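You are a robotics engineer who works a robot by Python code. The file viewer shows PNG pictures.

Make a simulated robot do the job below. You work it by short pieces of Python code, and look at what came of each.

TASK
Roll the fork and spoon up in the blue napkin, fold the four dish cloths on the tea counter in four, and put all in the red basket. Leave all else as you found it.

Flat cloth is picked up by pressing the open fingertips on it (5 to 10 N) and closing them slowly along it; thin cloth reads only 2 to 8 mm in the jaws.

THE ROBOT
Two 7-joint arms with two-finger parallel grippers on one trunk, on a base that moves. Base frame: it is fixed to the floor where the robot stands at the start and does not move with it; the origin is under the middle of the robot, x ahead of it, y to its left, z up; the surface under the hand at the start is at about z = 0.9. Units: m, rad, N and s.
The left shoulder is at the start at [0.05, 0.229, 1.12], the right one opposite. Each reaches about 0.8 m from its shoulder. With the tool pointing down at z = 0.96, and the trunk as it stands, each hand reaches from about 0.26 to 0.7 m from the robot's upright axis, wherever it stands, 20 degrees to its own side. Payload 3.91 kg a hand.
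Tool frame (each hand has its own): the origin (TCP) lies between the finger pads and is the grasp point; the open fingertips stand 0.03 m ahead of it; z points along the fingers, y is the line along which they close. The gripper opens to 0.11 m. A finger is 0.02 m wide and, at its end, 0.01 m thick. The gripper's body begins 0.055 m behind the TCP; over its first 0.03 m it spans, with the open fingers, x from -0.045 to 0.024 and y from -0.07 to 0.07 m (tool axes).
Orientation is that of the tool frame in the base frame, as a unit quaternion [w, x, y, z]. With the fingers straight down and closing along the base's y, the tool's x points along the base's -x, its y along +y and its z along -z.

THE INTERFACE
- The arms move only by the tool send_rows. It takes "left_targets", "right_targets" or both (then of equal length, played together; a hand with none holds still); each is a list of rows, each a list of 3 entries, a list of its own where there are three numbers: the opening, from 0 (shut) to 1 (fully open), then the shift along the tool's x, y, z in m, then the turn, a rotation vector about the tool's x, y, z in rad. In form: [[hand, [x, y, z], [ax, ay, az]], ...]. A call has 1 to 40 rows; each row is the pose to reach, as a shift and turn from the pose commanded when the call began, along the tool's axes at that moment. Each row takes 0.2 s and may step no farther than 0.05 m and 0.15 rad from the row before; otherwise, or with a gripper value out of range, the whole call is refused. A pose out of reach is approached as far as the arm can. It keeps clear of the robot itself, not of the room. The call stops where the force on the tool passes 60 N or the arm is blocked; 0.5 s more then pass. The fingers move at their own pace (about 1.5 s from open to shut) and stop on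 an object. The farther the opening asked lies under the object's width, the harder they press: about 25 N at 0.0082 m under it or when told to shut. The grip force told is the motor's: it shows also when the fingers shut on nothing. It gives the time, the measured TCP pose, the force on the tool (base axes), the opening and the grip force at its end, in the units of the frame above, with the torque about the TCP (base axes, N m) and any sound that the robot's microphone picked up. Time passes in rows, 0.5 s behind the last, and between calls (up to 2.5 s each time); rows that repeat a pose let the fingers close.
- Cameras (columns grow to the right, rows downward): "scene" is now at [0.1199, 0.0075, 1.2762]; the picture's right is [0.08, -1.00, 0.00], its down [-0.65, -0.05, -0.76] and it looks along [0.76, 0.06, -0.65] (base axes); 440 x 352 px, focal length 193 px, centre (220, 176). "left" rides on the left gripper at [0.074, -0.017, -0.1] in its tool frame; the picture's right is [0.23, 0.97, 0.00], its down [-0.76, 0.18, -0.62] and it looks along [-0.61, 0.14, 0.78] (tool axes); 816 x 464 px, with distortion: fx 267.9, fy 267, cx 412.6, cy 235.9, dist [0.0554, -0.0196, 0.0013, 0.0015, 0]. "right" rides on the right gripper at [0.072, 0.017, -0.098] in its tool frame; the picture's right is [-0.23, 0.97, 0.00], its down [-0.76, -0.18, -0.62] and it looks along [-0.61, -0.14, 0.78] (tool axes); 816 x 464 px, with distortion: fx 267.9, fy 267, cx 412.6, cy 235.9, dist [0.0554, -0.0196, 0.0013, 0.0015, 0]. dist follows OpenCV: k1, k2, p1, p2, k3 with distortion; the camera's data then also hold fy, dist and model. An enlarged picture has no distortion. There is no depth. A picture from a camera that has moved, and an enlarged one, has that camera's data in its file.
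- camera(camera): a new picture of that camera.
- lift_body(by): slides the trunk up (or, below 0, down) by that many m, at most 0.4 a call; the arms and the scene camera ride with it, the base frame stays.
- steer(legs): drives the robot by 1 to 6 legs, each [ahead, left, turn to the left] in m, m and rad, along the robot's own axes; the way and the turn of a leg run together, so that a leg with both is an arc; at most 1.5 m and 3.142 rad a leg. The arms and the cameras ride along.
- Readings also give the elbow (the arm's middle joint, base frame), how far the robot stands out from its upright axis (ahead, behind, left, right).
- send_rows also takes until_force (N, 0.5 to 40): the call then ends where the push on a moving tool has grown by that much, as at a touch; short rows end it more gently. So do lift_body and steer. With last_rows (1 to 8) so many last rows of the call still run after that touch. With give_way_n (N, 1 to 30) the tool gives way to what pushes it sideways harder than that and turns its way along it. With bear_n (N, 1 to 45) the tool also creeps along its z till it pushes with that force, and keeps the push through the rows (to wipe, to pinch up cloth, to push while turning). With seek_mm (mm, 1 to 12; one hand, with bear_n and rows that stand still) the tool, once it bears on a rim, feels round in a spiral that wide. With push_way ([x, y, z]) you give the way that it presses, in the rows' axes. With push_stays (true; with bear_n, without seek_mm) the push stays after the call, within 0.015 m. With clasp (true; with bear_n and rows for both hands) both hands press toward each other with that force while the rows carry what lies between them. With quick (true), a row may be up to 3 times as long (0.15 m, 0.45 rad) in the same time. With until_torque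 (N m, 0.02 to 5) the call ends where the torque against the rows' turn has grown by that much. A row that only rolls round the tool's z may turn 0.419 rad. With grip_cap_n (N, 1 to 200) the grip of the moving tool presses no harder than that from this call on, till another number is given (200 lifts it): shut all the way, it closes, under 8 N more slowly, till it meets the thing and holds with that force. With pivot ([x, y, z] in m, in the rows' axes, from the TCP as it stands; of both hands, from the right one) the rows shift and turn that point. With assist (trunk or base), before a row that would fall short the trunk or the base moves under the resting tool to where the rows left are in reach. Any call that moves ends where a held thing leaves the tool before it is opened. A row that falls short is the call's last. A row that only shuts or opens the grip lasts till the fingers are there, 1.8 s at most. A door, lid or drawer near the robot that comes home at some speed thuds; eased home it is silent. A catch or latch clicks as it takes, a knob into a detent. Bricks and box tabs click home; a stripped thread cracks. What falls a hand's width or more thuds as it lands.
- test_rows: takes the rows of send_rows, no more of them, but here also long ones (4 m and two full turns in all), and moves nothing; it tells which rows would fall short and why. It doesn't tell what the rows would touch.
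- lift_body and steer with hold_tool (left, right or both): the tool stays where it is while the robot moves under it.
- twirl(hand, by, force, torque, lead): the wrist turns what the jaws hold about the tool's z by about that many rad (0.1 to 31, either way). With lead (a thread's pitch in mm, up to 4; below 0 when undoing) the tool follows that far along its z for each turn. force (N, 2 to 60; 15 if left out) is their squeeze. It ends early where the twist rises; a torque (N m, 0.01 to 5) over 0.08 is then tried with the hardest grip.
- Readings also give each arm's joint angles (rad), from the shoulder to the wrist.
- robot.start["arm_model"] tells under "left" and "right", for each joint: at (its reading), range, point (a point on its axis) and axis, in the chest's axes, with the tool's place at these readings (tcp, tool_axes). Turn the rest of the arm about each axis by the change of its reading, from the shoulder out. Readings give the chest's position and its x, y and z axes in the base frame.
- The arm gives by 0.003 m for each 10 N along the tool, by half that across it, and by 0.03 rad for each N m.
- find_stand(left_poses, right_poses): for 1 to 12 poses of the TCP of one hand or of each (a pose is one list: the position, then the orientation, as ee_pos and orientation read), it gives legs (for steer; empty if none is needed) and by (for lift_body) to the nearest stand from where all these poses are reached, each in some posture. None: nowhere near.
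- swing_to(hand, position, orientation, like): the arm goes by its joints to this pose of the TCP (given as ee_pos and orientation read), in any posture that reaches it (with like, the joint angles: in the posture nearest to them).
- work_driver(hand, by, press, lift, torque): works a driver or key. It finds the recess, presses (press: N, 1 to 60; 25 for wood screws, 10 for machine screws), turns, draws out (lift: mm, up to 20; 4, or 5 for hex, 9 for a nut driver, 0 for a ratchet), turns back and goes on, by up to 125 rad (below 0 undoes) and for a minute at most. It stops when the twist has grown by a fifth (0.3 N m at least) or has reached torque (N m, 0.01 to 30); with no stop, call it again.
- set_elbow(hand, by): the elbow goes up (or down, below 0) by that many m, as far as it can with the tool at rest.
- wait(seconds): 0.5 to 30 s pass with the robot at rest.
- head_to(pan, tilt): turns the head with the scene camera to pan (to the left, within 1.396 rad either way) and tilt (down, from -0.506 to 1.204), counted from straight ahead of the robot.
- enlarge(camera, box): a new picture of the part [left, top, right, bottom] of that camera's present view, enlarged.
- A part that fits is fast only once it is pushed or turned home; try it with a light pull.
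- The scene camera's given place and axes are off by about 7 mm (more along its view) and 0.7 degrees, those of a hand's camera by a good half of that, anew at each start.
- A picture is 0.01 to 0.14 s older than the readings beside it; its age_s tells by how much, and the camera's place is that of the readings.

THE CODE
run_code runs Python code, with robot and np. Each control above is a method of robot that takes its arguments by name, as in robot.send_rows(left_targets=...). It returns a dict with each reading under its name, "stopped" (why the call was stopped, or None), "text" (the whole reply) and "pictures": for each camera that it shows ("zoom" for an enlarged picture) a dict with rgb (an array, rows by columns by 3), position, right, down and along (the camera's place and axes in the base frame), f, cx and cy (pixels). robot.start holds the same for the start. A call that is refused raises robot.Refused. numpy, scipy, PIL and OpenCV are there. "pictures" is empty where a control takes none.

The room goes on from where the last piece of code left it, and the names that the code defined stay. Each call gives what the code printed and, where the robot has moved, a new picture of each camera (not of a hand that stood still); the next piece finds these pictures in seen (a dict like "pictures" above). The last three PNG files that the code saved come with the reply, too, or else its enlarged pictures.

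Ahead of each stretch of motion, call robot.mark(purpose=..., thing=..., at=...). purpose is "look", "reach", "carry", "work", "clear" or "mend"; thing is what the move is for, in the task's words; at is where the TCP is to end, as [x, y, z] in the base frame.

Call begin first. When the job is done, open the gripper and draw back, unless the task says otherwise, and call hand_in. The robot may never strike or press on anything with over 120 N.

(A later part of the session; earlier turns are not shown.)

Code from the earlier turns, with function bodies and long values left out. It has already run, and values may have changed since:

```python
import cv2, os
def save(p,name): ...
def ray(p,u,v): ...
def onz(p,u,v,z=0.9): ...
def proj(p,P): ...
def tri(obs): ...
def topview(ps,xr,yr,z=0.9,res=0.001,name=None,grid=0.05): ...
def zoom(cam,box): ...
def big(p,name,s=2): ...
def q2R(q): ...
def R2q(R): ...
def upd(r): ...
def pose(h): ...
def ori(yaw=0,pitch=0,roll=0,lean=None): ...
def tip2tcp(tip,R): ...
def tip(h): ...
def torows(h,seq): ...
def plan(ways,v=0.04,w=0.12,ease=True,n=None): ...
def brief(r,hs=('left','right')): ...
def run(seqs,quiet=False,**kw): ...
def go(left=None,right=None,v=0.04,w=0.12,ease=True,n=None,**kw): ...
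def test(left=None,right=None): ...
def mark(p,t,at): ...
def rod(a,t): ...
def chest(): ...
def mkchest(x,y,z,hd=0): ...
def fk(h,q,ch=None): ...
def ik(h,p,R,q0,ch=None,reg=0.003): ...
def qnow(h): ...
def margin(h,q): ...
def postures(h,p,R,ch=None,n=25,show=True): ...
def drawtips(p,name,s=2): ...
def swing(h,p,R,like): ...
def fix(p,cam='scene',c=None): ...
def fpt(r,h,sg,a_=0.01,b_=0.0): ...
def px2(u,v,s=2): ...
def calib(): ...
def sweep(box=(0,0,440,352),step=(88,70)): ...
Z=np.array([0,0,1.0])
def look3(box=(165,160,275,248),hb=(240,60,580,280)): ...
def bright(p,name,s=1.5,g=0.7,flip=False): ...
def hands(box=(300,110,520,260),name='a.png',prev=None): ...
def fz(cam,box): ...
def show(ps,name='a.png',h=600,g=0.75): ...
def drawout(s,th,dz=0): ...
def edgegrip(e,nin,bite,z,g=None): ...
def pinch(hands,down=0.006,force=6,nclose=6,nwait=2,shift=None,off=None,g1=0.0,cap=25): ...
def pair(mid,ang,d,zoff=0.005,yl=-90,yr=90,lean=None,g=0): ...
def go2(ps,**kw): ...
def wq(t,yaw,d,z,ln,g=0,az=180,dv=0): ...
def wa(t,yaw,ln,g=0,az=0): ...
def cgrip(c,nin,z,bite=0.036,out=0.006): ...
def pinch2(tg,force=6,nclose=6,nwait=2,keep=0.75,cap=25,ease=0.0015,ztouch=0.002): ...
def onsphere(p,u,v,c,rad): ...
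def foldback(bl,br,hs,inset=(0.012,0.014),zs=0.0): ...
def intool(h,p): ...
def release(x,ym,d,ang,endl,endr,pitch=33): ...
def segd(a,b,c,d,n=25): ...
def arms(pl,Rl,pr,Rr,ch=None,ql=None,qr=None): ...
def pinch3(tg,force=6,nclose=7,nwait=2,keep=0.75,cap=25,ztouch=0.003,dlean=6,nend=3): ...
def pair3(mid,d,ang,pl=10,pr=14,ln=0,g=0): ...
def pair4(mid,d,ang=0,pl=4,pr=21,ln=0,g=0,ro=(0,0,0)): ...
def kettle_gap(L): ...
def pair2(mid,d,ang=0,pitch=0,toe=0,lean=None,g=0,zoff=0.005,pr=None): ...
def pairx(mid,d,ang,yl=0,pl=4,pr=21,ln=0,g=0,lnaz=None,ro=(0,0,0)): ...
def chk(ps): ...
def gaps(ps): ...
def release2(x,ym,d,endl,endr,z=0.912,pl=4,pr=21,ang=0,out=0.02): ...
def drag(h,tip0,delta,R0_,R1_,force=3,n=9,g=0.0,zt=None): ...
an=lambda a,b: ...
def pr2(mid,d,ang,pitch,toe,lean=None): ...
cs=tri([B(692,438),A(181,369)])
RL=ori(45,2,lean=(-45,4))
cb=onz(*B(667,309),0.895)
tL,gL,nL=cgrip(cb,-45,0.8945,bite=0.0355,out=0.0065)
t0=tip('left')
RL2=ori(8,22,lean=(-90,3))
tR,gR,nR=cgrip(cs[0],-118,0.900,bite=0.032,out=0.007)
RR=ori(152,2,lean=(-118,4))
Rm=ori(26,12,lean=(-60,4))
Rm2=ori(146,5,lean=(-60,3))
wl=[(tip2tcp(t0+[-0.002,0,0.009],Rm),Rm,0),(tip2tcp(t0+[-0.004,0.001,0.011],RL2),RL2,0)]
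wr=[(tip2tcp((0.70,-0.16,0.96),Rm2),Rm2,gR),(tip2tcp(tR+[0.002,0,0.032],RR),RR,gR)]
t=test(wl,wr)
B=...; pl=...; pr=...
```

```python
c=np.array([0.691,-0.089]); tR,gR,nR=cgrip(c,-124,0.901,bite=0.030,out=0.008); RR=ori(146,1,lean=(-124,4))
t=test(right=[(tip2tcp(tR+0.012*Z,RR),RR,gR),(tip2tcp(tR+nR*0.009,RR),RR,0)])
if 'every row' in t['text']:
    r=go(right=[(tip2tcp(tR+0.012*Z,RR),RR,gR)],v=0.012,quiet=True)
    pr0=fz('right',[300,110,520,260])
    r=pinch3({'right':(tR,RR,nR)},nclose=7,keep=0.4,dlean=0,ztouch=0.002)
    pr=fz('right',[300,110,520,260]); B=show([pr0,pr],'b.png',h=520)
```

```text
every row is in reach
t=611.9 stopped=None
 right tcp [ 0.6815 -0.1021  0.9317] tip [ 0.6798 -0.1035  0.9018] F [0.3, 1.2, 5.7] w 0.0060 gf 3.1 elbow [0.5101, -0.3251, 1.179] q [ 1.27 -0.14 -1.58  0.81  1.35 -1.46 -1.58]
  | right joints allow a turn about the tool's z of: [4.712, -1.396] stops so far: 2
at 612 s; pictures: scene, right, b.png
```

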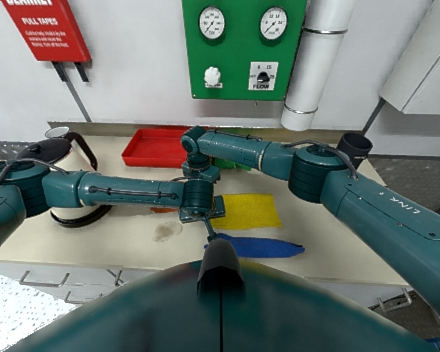

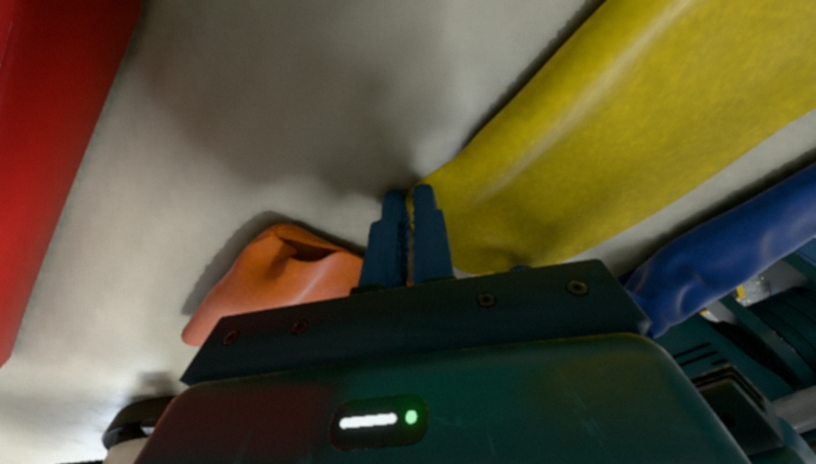

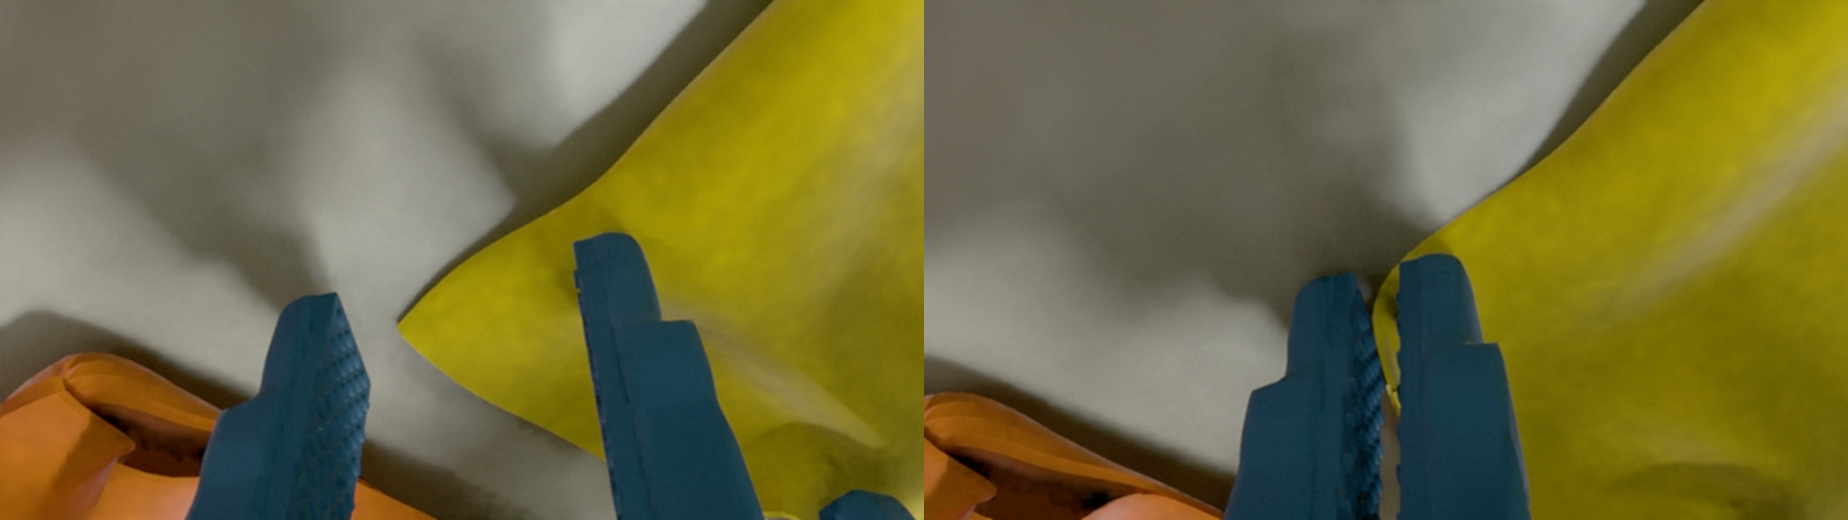

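```python
def duo(pl_,pr_,yl,pl,yr,pr,lnl=0,lnr=0,g=0):
    Rl=ori(yl,pl,lean=(90,lnl)); Rr=ori(yr,pr,lean=(90,lnr))
    return (tip2tcp(pl_,Rl),Rl,g),(tip2tcp(pr_,Rr),Rr,g)
t0=tip('right'); Rc=pose('right')[1]; PLc,RLc=pose('left')
arc=[duo((0.588,-0.124,0.938),(0.682,-0.119,0.942),6,22,156,2,-4,-4),
     duo((0.587,-0.162,0.982),(0.683,-0.160,0.987),2,21,168,3,-4,-4),
     duo((0.587,-0.215,1.002),(0.684,-0.214,1.007),-3,20,180,3,-1,-1),
     duo((0.587,-0.265,0.986),(0.684,-0.264,0.991),-9,20,188,3,1,4)]
print(gaps(arc)); t=test([p[0] for p in arc],[p[1] for p in arc])
if 'every row' in t['text']:
    mark('work','yellow dish cloth',arc[-1][0][0])
    r=run({'right':[(tip2tcp(t0+dz*Z,Rc),Rc,0.0) for dz in (0.0005,0.001,0.0015,0.0015,0.003)]},grip_cap_n=25)
    if r['right_grip_width']>0.0014 and r['right_grip_force']>15:
        r=go2(arc,v=0.022)
    pl=fz('left',[100,40,600,320]); pr=fz('right',[220,40,720,320]); B=show([pl,pr],'b.png',h=520)
```

```text
[(np.float64(0.147), np.float64(0.137), np.float64(0.0)), (np.float64(0.152), np.float64(0.151), np.float64(0.0)), (np.float64(0.149), np.float64(0.187), np.float64(0.0)), (np.float64(0.152), np.float64(0.223), np.float64(0.0))]
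every row is in reach
t=613.4 stopped=None
 right tcp [ 0.6813 -0.1032  0.932 ] tip [ 0.6796 -0.1046  0.9021] F [0.1, 0.6, 2.0] w 0.0022 gf 25.1 elbow [0.5101, -0.326, 1.179] q [ 1.27 -0.13 -1.58  0.82  1.35 -1.47 -1.58]
  | right joints allow a turn about the tool's z of: [4.712, -1.396] stops so far: 2
t=616.3 stopped=None
 left tcp [ 0.5767 -0.2638  1.0141] tip [ 0.587  -0.2652  0.9859] F [0.1, -0.1, 0.3] w 0.0025 gf 22.7 elbow [0.522, 0.045, 1.2041] q [ 1.36 -0.02 -1.62  1.64  1.01 -1.53  1.52]
 right tcp [ 0.6855 -0.2654  1.0217] tip [ 0.6841 -0.2636  0.9918] F [0.1, 0.0, 0.8] w 0.0022 gf 24.6 elbow [0.5009, -0.5059, 1.2179] q [ 1.38  0.46 -1.47  1.4   1.48 -1.54 -2.35]
  | left joints allow a turn about the tool's z of: [4.712, -2.269] right joints allow a turn about the tool's z of: [5.411, -0.524] stops so far: 2
at 616 s; pictures: scene, right, left, b.png
```

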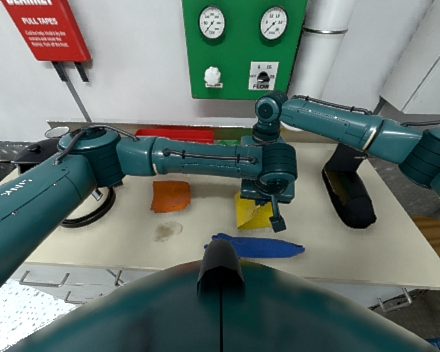

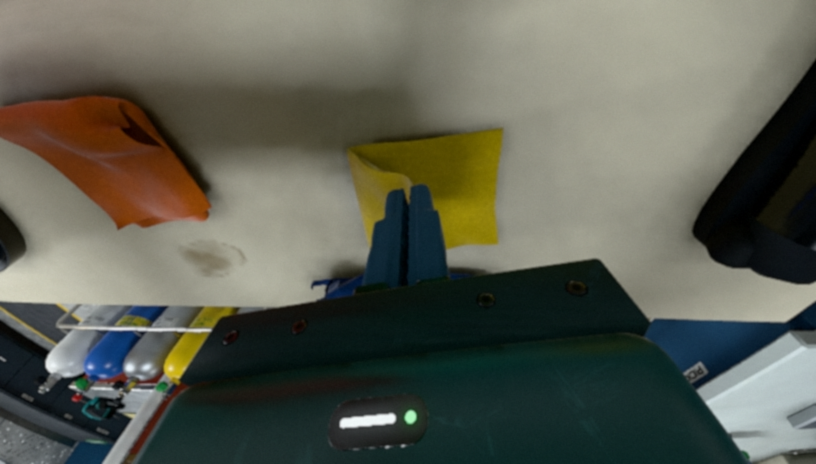

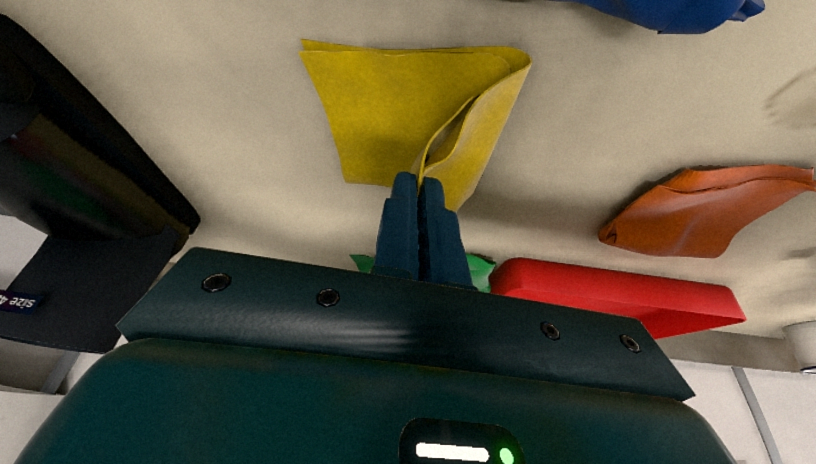

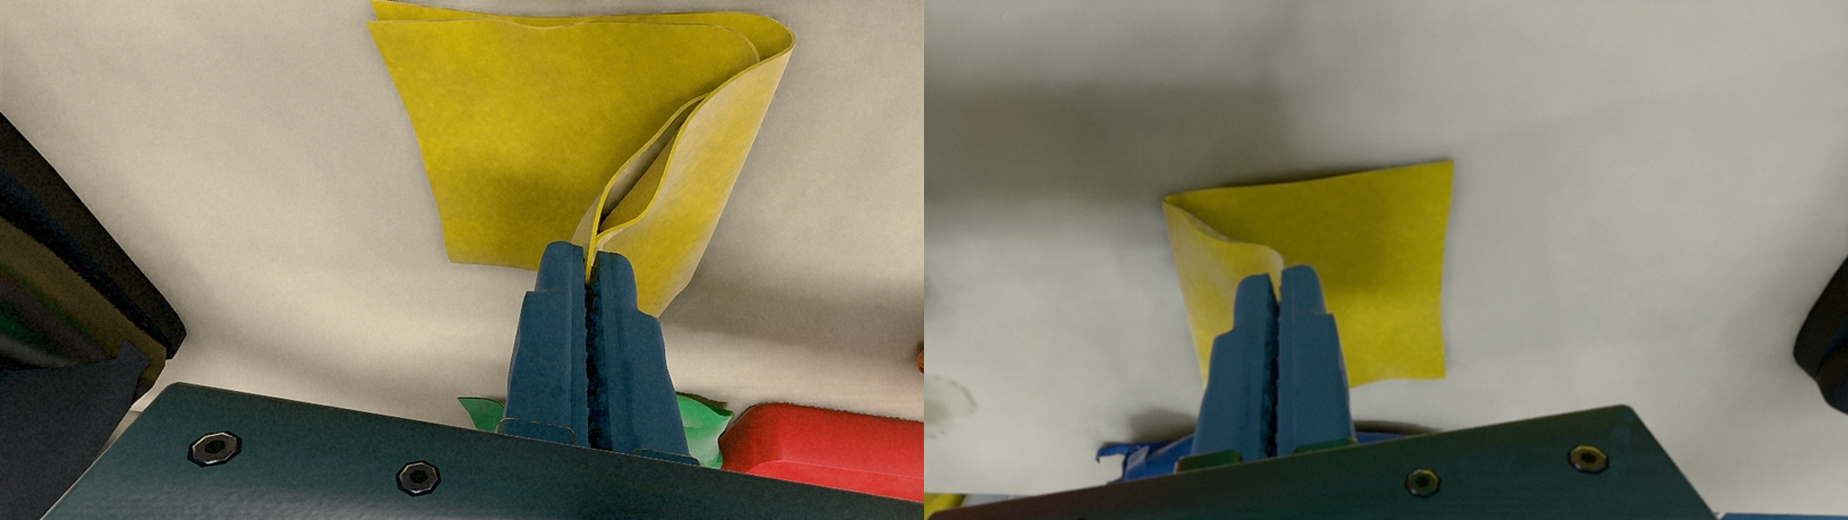

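```python
print('loose',onz(*B(372,2),0.895),onz(*B(367,21),0.898),onz(*B(1445,377),0.902),tri([B(370,8),B(1445,377)]))
print('spine',onz(*B(449,262),0.90),onz(*B(1452,161),0.904),tri([B(449,262),B(1452,161)]))
```

```text
loose [ 0.55964784 -0.34414695  0.895     ] [ 0.56437888 -0.34643973  0.898     ] [ 0.56883379 -0.34020586  0.902     ] (array([ 0.56155319, -0.34385026,  0.89481933]), [np.float64(0.0015130214989829232), np.float64(0.0015130214989829912)])
spine [ 0.68295704 -0.33723655  0.9       ] [ 0.6892331  -0.32870902  0.904     ] (array([ 0.68586595, -0.33438293,  0.89677846]), [np.float64(0.003869480258951414), np.float64(0.0038694802589514248)])
at 616 s; pictures: none, as the robot has not moved
```

```python
arc=[duo((0.580,-0.303,0.950),(0.677,-0.297,0.955),-14,20,194,3,2,8),
     duo((0.577,-0.325,0.914),(0.674,-0.318,0.918),-18,19,198,3,3,12)]
ext=duo((0.577,-0.343,0.914),(0.674,-0.336,0.918),-18,19,198,3,0,12,g=0.15)
print(gaps(arc+[ext])); t=test([p[0] for p in arc+[ext]],[p[1] for p in arc+[ext]])
if 'every row' in t['text']:
    mark('work','yellow dish cloth',arc[-1][0][0])
    r=go2(arc,v=[0.02,0.013])
    pl=fz('left',[260,70,580,270]); pr=fz('right',[250,70,570,270]); B=show([pl,pr],'b.png',h=520)
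```

```text
[(np.float64(0.154), np.float64(0.251), np.float64(0.0)), (np.float64(0.154), np.float64(0.271), np.float64(0.0)), (np.float64(0.158), np.float64(0.278), np.float64(0.0))]
every row is in reach
t=618.3 stopped=None
 left tcp [ 0.5679 -0.323   0.9426] tip [ 0.5771 -0.3244  0.9141] F [-0.1, -0.1, 0.1] w 0.0025 gf 22.6 elbow [0.5, -0.017, 1.17] q [ 1.24 -0.22 -1.72  1.33  0.96 -1.4   1.33]
 right tcp [ 0.6762 -0.3233  0.9478] tip [ 0.6746 -0.3177  0.9184] F [-0.8, 0.2, 0.9] w 0.0022 gf 25.0 elbow [0.4641, -0.5561, 1.1791] q [ 1.21  0.64 -1.45  1.43  1.48 -1.34 -2.7 ]
  | left joints allow a turn about the tool's z of: [4.363, -2.094] right joints allow a turn about the tool's z of: [5.76, -0.175] stops so far: 2
at 618 s; pictures: scene, right, left, b.png
```

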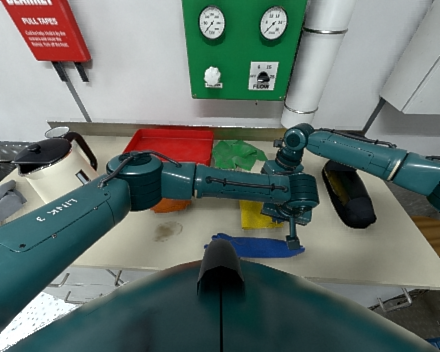

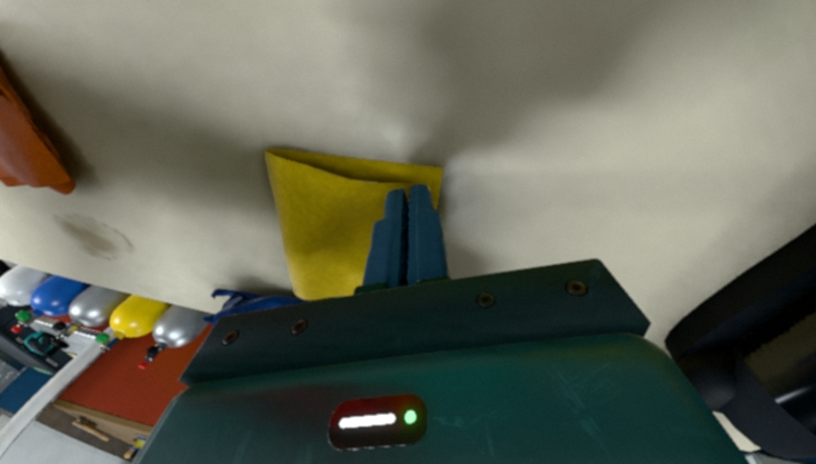

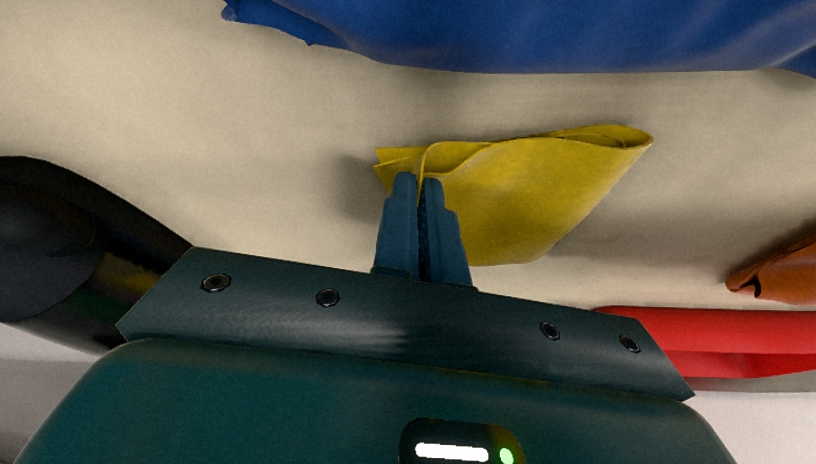

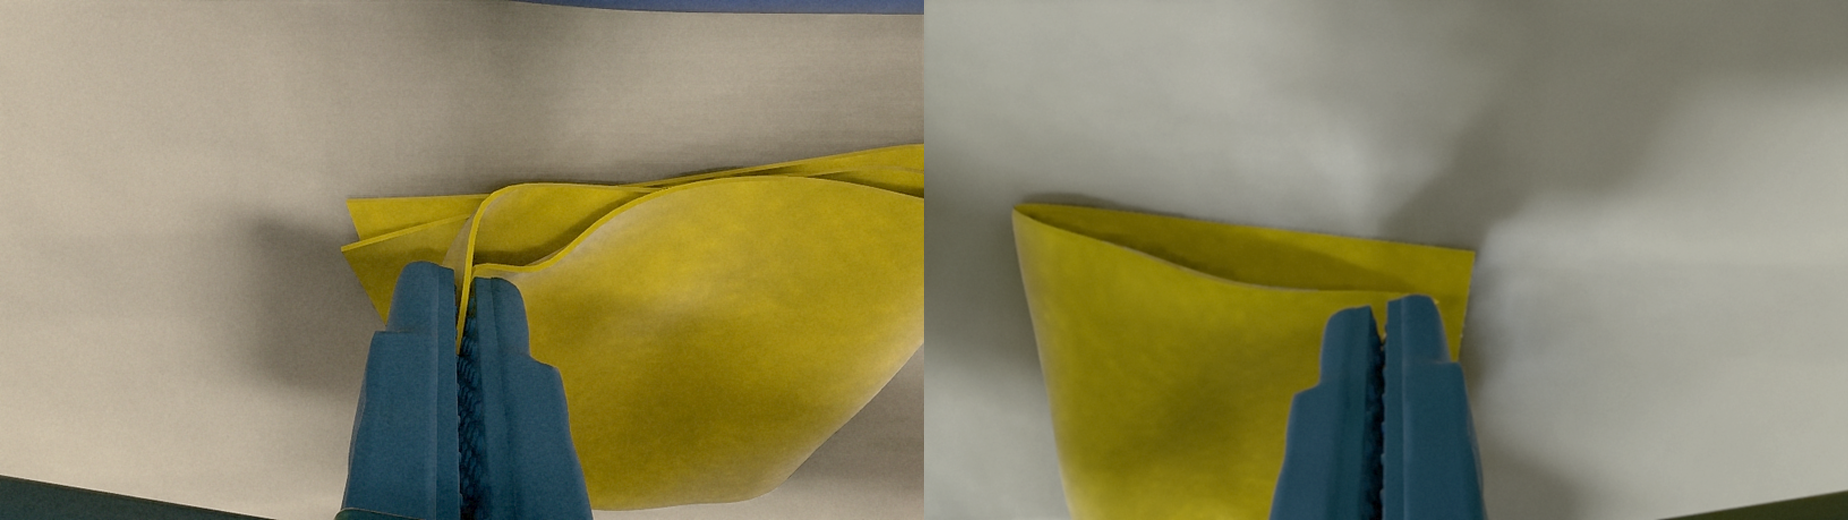

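```python
a=duo((0.577,-0.326,0.911),(0.675,-0.319,0.916),-18,19,198,3,3,12,g=0.0)
b=duo((0.577,-0.326,0.912),(0.675,-0.319,0.917),-18,19,198,3,3,12,g=0.13)
c=duo((0.573,-0.343,0.915),(0.678,-0.336,0.920),-18,19,198,3,0,10,g=0.16)
e=duo((0.570,-0.348,0.940),(0.682,-0.350,0.945),-18,19,196,3,-3,6,g=0.2)
f=duo((0.56,-0.24,1.0),(0.69,-0.335,0.985),-40,10,175,2,-8,0,g=0.25)
seq=plan({'left':[c[0],e[0],f[0]],'right':[c[1],e[1],f[1]]},v=[0.008,0.018,0.035],w=0.14)
for i,h in enumerate(('left','right')): seq[h]=[a[i],b[i],b[i]]+[(p,R,max(g,0.13)) for p,R,g in seq[h][1:]]
print(gaps([e,f]))
mark('clear','yellow dish cloth',f[0][0])
r=run(seq)
p=fz('scene',[200,160,320,250]); A=show([p],'c.png',h=700)
pl=fz('left',[200,70,520,270]); pr=fz('right',[230,70,550,270]); B=show([pl,pr],'b.png',h=520)
```

```text
[(np.float64(0.166), np.float64(0.27), np.float64(0.0)), (np.float64(0.209), np.float64(0.171), np.float64(0.0))]
t=621.1 stopped=None
 left tcp [ 0.5555 -0.2328  1.0286] tip [ 0.5596 -0.2404  0.9999] F [0.1, -0.4, 0.2] w 0.0270 gf 0.0 elbow [0.5199, 0.1161, 1.2071] q [ 1.37  0.21 -1.55  1.82  1.22 -1.34  0.93]
 right tcp [ 0.6909 -0.3358  1.0148] tip [ 0.6899 -0.3357  0.9848] F [0.3, 0.2, 1.0] w 0.0270 gf 0.1 elbow [0.481, -0.546, 1.219] q [ 1.37  0.6  -1.47  1.44  1.44 -1.55 -2.22]
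  | left joints allow a turn about the tool's z of: [4.014, -2.618] right joints allow a turn about the tool's z of: [5.236, -0.698] stops so far: 2
at 621 s; pictures: scene, right, left, c.png, b.png
```

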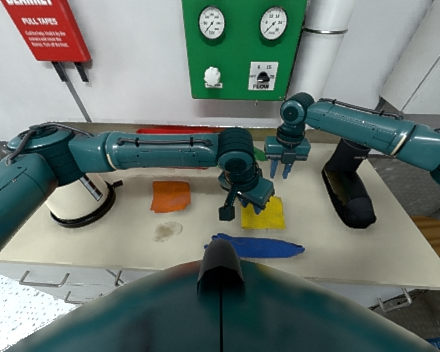

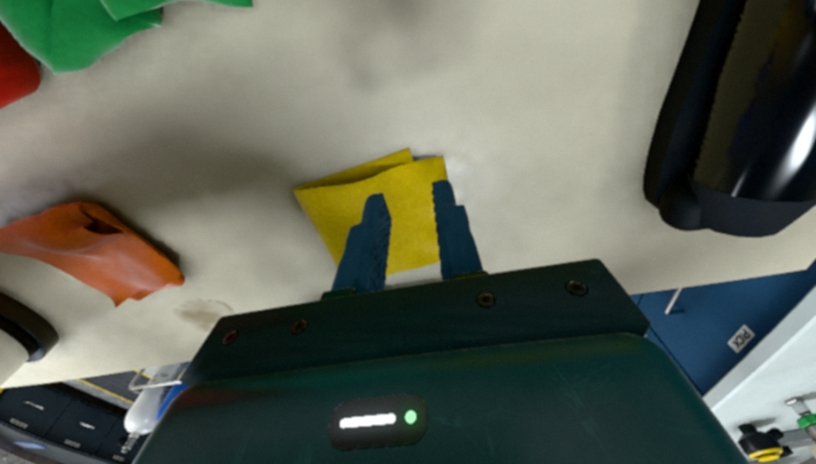

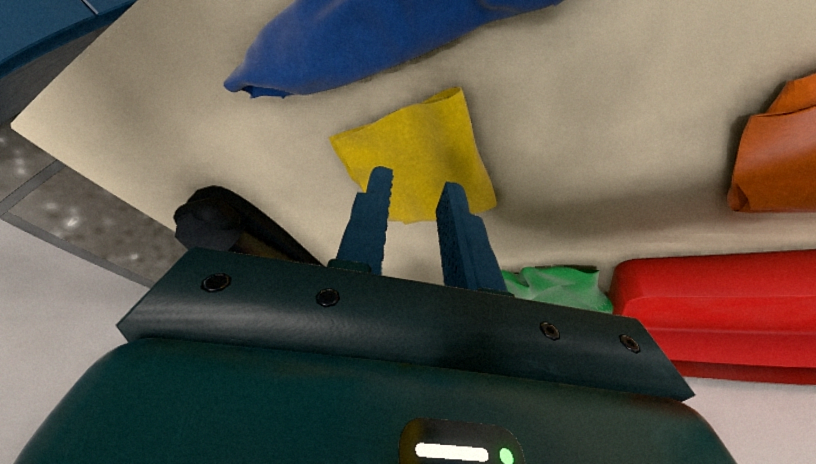

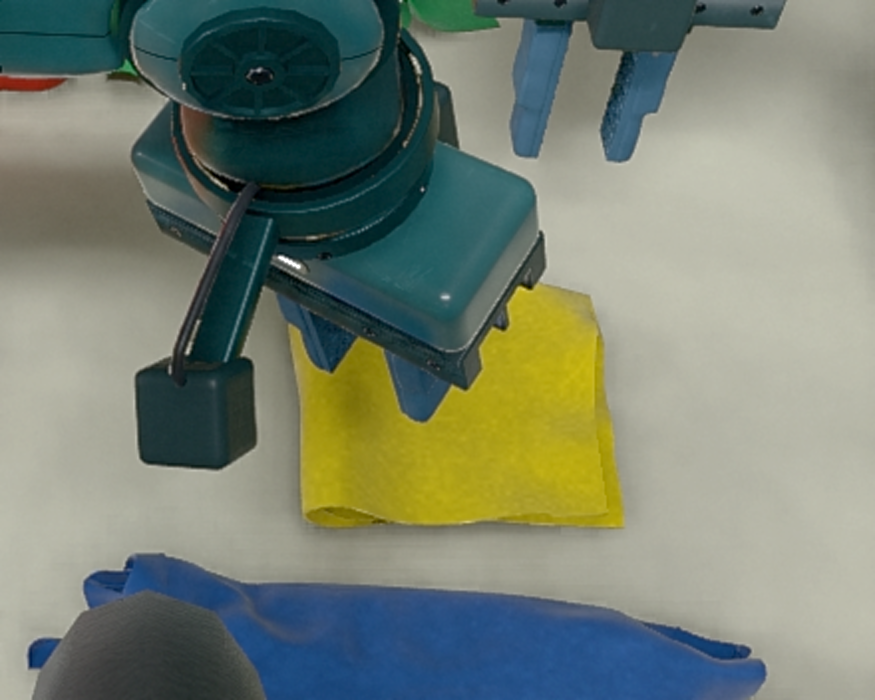

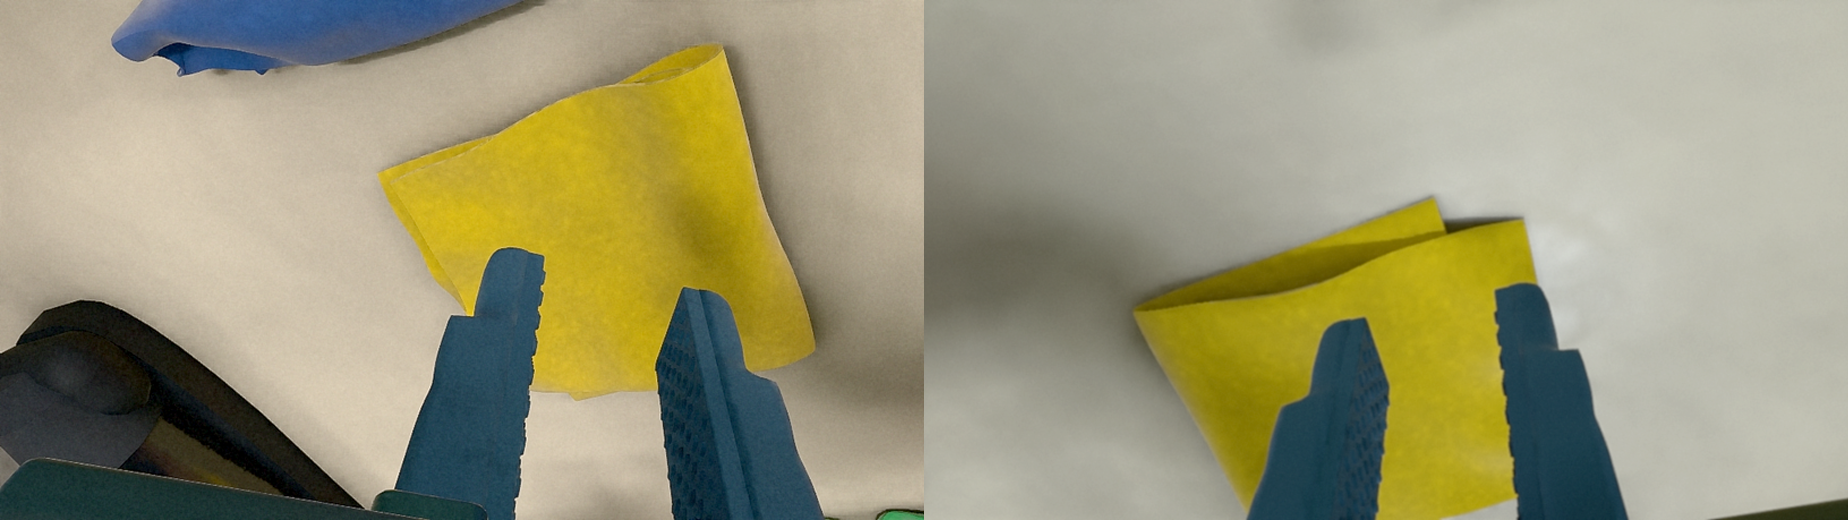

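```python
pl=fz('left',[480,230,640,330]); pr=fix(robot.camera(camera='right')['pictures']['right'],'right')
print('yellow corners',onz(*B(378,172),0.896),onz(*B(722,46),0.905),onz(*B(1134,310),0.908),onz(*B(1436,197),0.903),onz(*B(1523,218),0.91))
import os; print(sorted(os.listdir('.'))[-30:])
```

```text
yellow corners [ 0.55180428 -0.34837049  0.896     ] [ 0.55526556 -0.21881266  0.905     ] [ 0.68623163 -0.23140746  0.908     ] [ 0.68981563 -0.33556435  0.903     ] [ 0.67854139 -0.35885701  0.91      ]
['.link', '.mark', '.new', '.shown', 'a.png', 'b.png', 'b0.png', 'c.png', 'd.png', 'h.png', 'now.json', 'pics', 'printed.txt', 'sc.png', 't.png', 'top.png']
at 621 s; pictures: 1107_zoom.png
```

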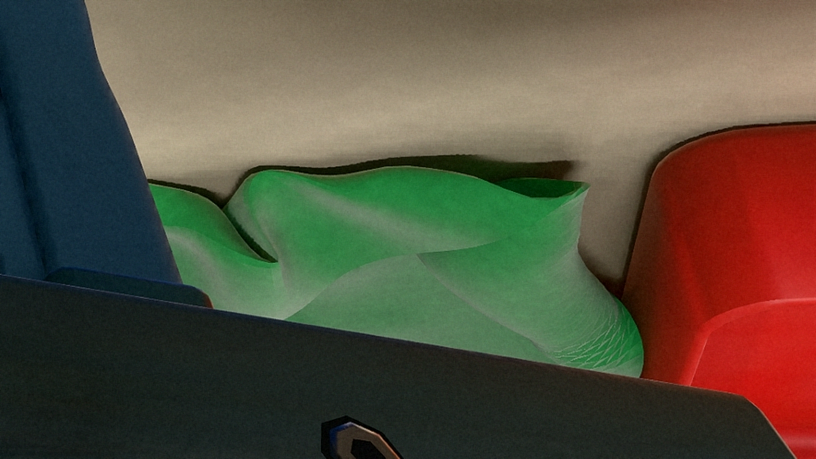

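```python
Rr=ori(170,0); gS=0.5
Rl=ori(-75,0,lean=(-10,15))
wl=[(tip2tcp((0.58,-0.13,1.01),ori(-60,4,lean=(-40,10))),ori(-60,4,lean=(-40,10)),0.25),(tip2tcp((0.62,-0.06,1.01),Rl),Rl,0.25),(tip2tcp((0.63,-0.05,1.01),Rl),Rl,0.25)]
wr=[(tip2tcp((0.665,-0.315,0.965),Rr),Rr,0.4),(tip2tcp((0.626,-0.29,0.93),Rr),Rr,gS),(tip2tcp((0.622,-0.288,0.910),Rr),Rr,gS)]
print(gaps(list(zip(wl,wr))))
mark('reach','yellow dish cloth',wr[-1][0])
r=go(wl,wr,v=[0.04,0.03,0.012],quiet=True)
r=go(right=[(tip2tcp((0.622,-0.288,0.898),Rr),Rr,gS)],v=0.004,until_force=3)
t0=tip('right')
mark('carry','yellow dish cloth',tip2tcp(t0+[0.03,-0.148,0],Rr))
n=9; seq=[(tip2tcp(t0+np.array([0.03,-0.146,0])*(1-np.cos(np.pi*k/n))/2,Rr),Rr,gS) for k in range(1,n+1)]
r=run({'right':seq},bear_n=4)
p=fz('scene',[200,130,360,250]); A=show([p],'c.png',h=800)
```

```text
[(np.float64(0.241), np.float64(0.159), np.float64(0.0)), (np.float64(0.243), np.float64(0.174), np.float64(0.0)), (np.float64(0.251), np.float64(0.174), np.float64(0.0))]
t=624.8 stopped=stopped in row 5 (right hand): the force on the tool changed by as much as was asked; the commanded pose now lies on the row's line, as far along as the tool got
 right tcp [ 0.6222 -0.2877  0.9353] tip [ 0.6222 -0.2875  0.9053] F [0.3, 0.4, 2.0] w 0.0550 gf 0.0 elbow [0.472, -0.5429, 1.178] q [ 1.23  0.59 -1.57  1.67  1.27 -1.41 -1.87]
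  | right joints allow a turn about the tool's z of: [5.236, -1.047] stops so far: 2 stopped in row 5 (right hand): the force on the tool changed by as much as was asked; the commanded pose now lies on the row's line, as far along as the tool got
t=627.0 stopped=None
 right tcp [ 0.6519 -0.4344  0.9345] tip [ 0.652  -0.4345  0.9045] F [0.1, 1.2, 3.5] w 0.0550 gf 0.0 elbow [0.4199, -0.6119, 1.1951] q [ 1.21  0.88 -1.52  1.58  1.34 -1.35 -2.24]
  | right joints allow a turn about the tool's z of: [5.76, -0.698] stops so far: 2
at 627 s; pictures: scene, right, left, c.png
```

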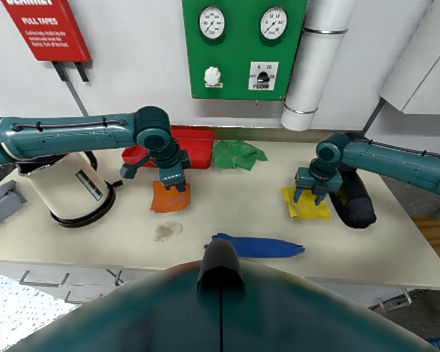

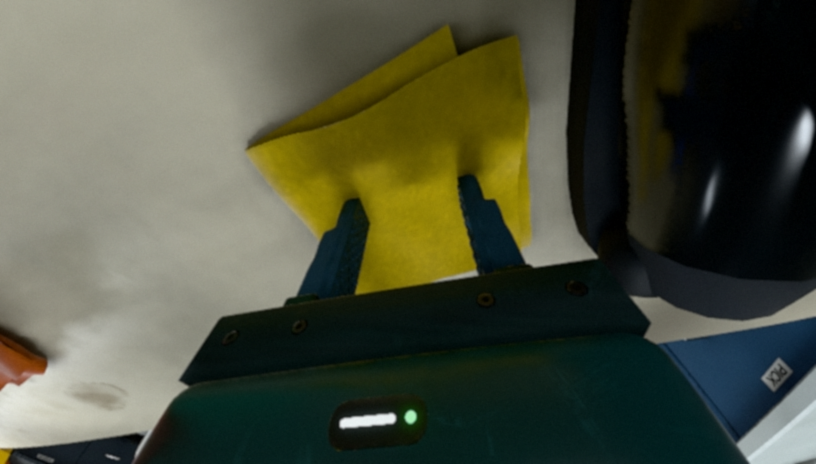

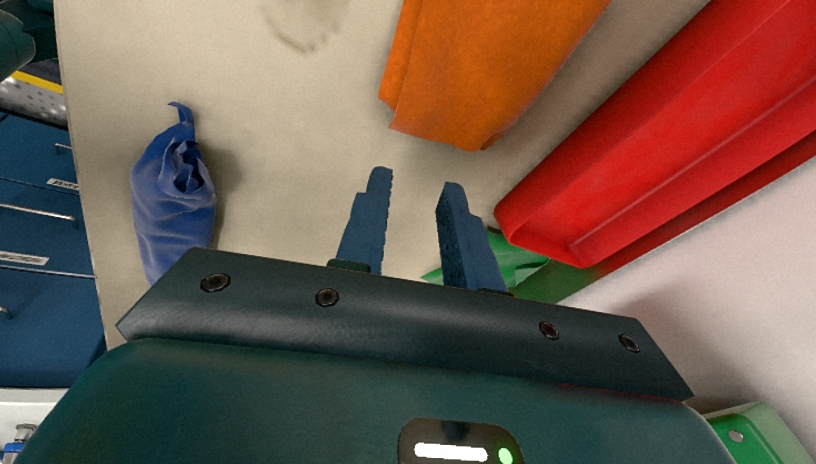

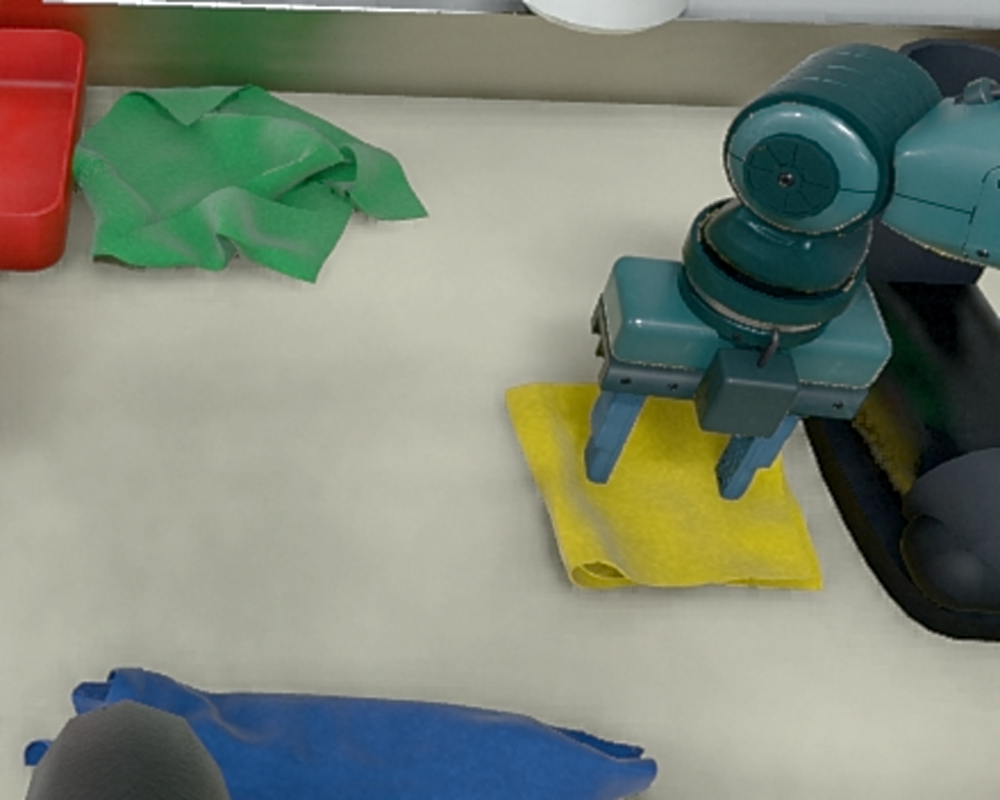

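```python
p=fz('scene',[204,130,278,180]); A=show([p],'a.png',h=1000,g=0.65)
topview([p],(0.75,1.02),(-0.38,-0.10),z=0.90,res=0.0003,name='t.png');
```

```text
at 627 s; pictures: a.png, t.png
```

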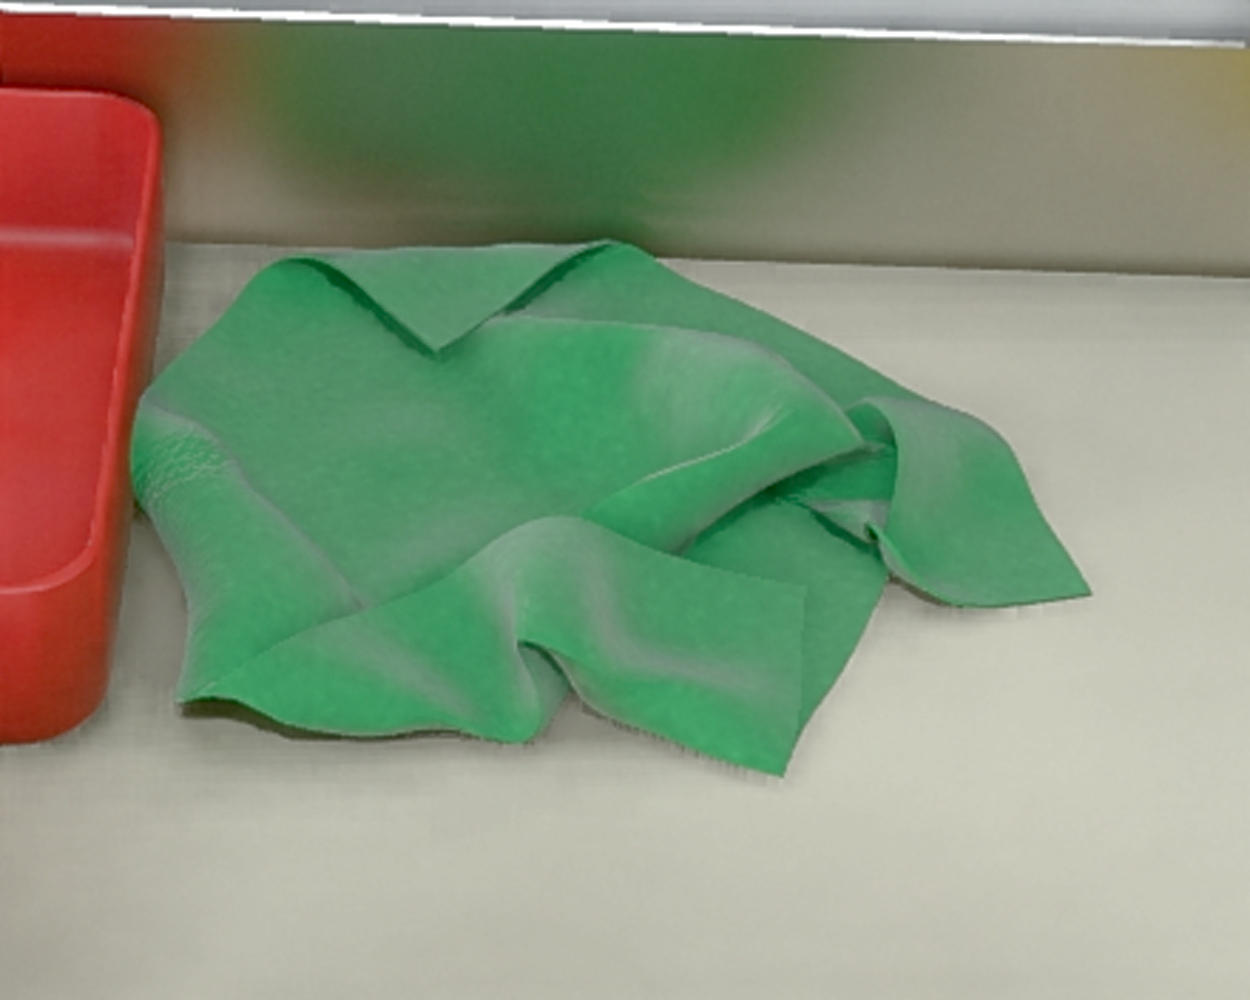

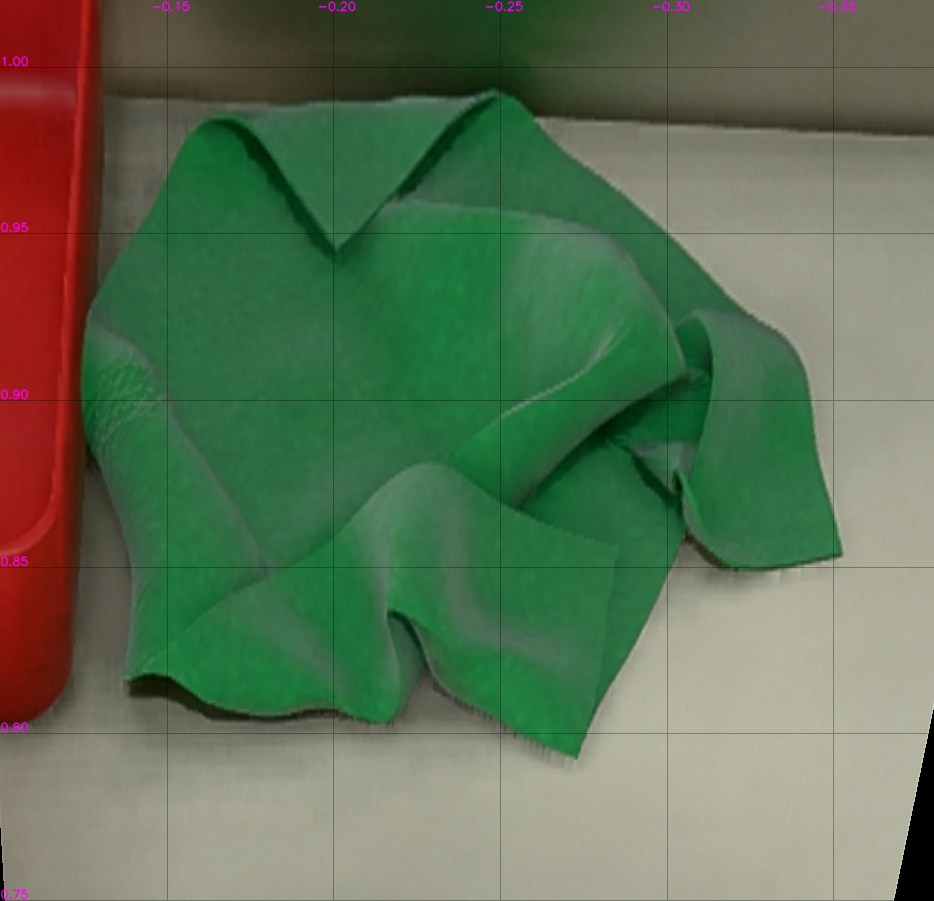

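```python
G1=onz(*A(1091,595),0.896); print(G1)
p2=fz('scene',[255,60,345,150]); A2=show([p2],'a.png',h=800)
```

```text
[ 0.85771411 -0.35385596  0.896     ]
at 627 s; pictures: a.png
```

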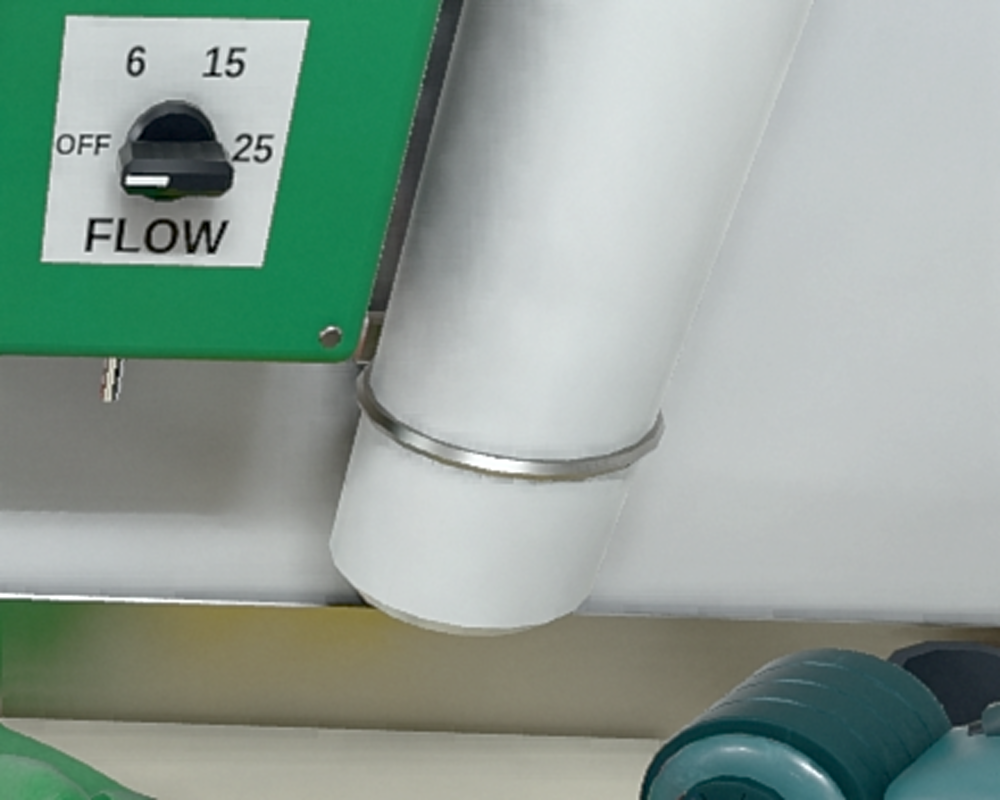

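```python
def ray(p,u,v):
    a=onz(p,u,v,0.5); o=np.array(p['position']); d=(a-o); return o,d/np.linalg.norm(d)
def onx(p,u,v,x):
    o,d=ray(p,u,v); return o+d*(x-o[0])/d[0]
print('wall foot',onz(*A2(300,728),0.895))
for x in (0.90,0.92,0.94):
    print(x,onx(*A2(331,548),x),onx(*A2(592,590),x))
print(onx(*A2(470,625),0.875))
print('green box corner',onx(*A2(352,355),0.90),onx(*A2(352,355),0.87),'nozzle',onx(*A2(108,400),0.94))
```

```text
Traceback (most recent call last):
  File "code238", line 2, in ray
    a=onz(p,u,v,0.5); o=np.array(p['position']); d=(a-o); return o,d/np.linalg.norm(d)
  File "code2", line 12, in onz
    d=ray(p,u,v); o=np.array(p['position']); return o+d*(z-o[2])/d[2]
  File "code238", line 2, in ray
    a=onz(p,u,v,0.5); o=np.array(p['position']); d=(a-o); return o,d/np.linalg.norm(d)
  File "code2", line 12, in onz
    d=ray(p,u,v); o=np.array(p['position']); return o+d*(z-o[2])/d[2]
RecursionError: maximum recursion depth exceeded
at 627 s; pictures: none, as the robot has not moved
```

```python
def ray(p,u,v):
    if 'dist' in p and p.get('dist') is not None:
        K=np.array([[p['f'],0,p['cx']],[0,p.get('fy',p['f']),p['cy']],[0,0,1]])
        x,y=cv2.undistortPoints(np.array([[[u,v]]],float),K,np.array(p['dist'],float))[0,0]
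    else:
        x=(u-p['cx'])/p['f']; y=(v-p['cy'])/p.get('fy',p['f'])
    d=np.array(p['along'])+x*np.array(p['right'])+y*np.array(p['down'])
    return d/np.linalg.norm(d)
def onx(p,u,v,x):
    o=np.array(p['position']); d=ray(p,u,v); return o+d*(x-o[0])/d[0]
print('wall foot',onz(*A2(300,728),0.895))
for x in (0.90,0.92,0.94):
    print(x,onx(*A2(331,548),x),onx(*A2(592,590),x))
print(onx(*A2(470,625),0.875))
print('green box corner',onx(*A2(352,355),0.90),onx(*A2(352,355),0.87),'nozzle',onx(*A2(108,400),0.94))
```

```text
wall foot [ 0.98358626 -0.41563093  0.895     ]
0.9 [ 0.9        -0.37753464  1.04629859] [ 0.9        -0.48988602  1.02732026]
0.92 [ 0.92       -0.38468654  1.03436152] [ 0.92       -0.50067525  1.01476877]
0.94 [ 0.94       -0.39183844  1.02242446] [ 0.94       -0.51146449  1.00221729]
[ 0.875      -0.43279182  1.02668095]
green box corner [ 0.9        -0.36650987  1.12646524] [ 0.87       -0.35631741  1.1404778 ] nozzle [ 0.94       -0.28641532  1.08878354]
at 627 s; pictures: none, as the robot has not moved
```

```python
Rc=pose('right')[1]; t0=tip('right'); Rd=ori(95,0,lean=(2,32)); tg=np.array([0.880,-0.331,0.906])
Rm=ori(135,0,lean=(5,14))
wr=[(tip2tcp(t0+0.02*Z,Rc),Rc,0.48),(tip2tcp((0.72,-0.37,0.965),Rm),Rm,0.25),(tip2tcp(tg+[-0.04,0,0.045],Rd),Rd,0.0),(tip2tcp(tg+0.016*Z,Rd),Rd,0.0)]
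t=test(right=wr+[(tip2tcp(tg,Rd),Rd,0)])
for w_ in wr[2:]: print('cam',w_[0]+w_[1].apply([0.072,0.017,-0.098]))
if 'every row' in t['text']:
    mark('reach','green dish cloth',wr[-1][0])
    r=go(right=wr,v=[0.015,0.04,0.04,0.02],w=0.14)
    pr=fz('right',[250,90,570,290]); B=show([pr],'b.png',h=650)
```

```text
every row is in reach
cam [ 0.76355739 -0.40650484  1.05255071]
cam [ 0.80355739 -0.40650484  1.02355071]
t=630.5 stopped=None
 right tcp [ 0.8636 -0.3293  0.946 ] tip [ 0.8795 -0.3287  0.9206] F [1.3, 1.8, 1.6] w 0.0000 gf 19.7 elbow [0.4991, -0.4659, 1.1598] q [ 1.18  0.32 -1.33  0.87  0.9  -0.94 -1.01]
  | right joints allow a turn about the tool's z of: [4.887, -2.094] stops so far: 2
at 630 s; pictures: scene, right, b.png
```

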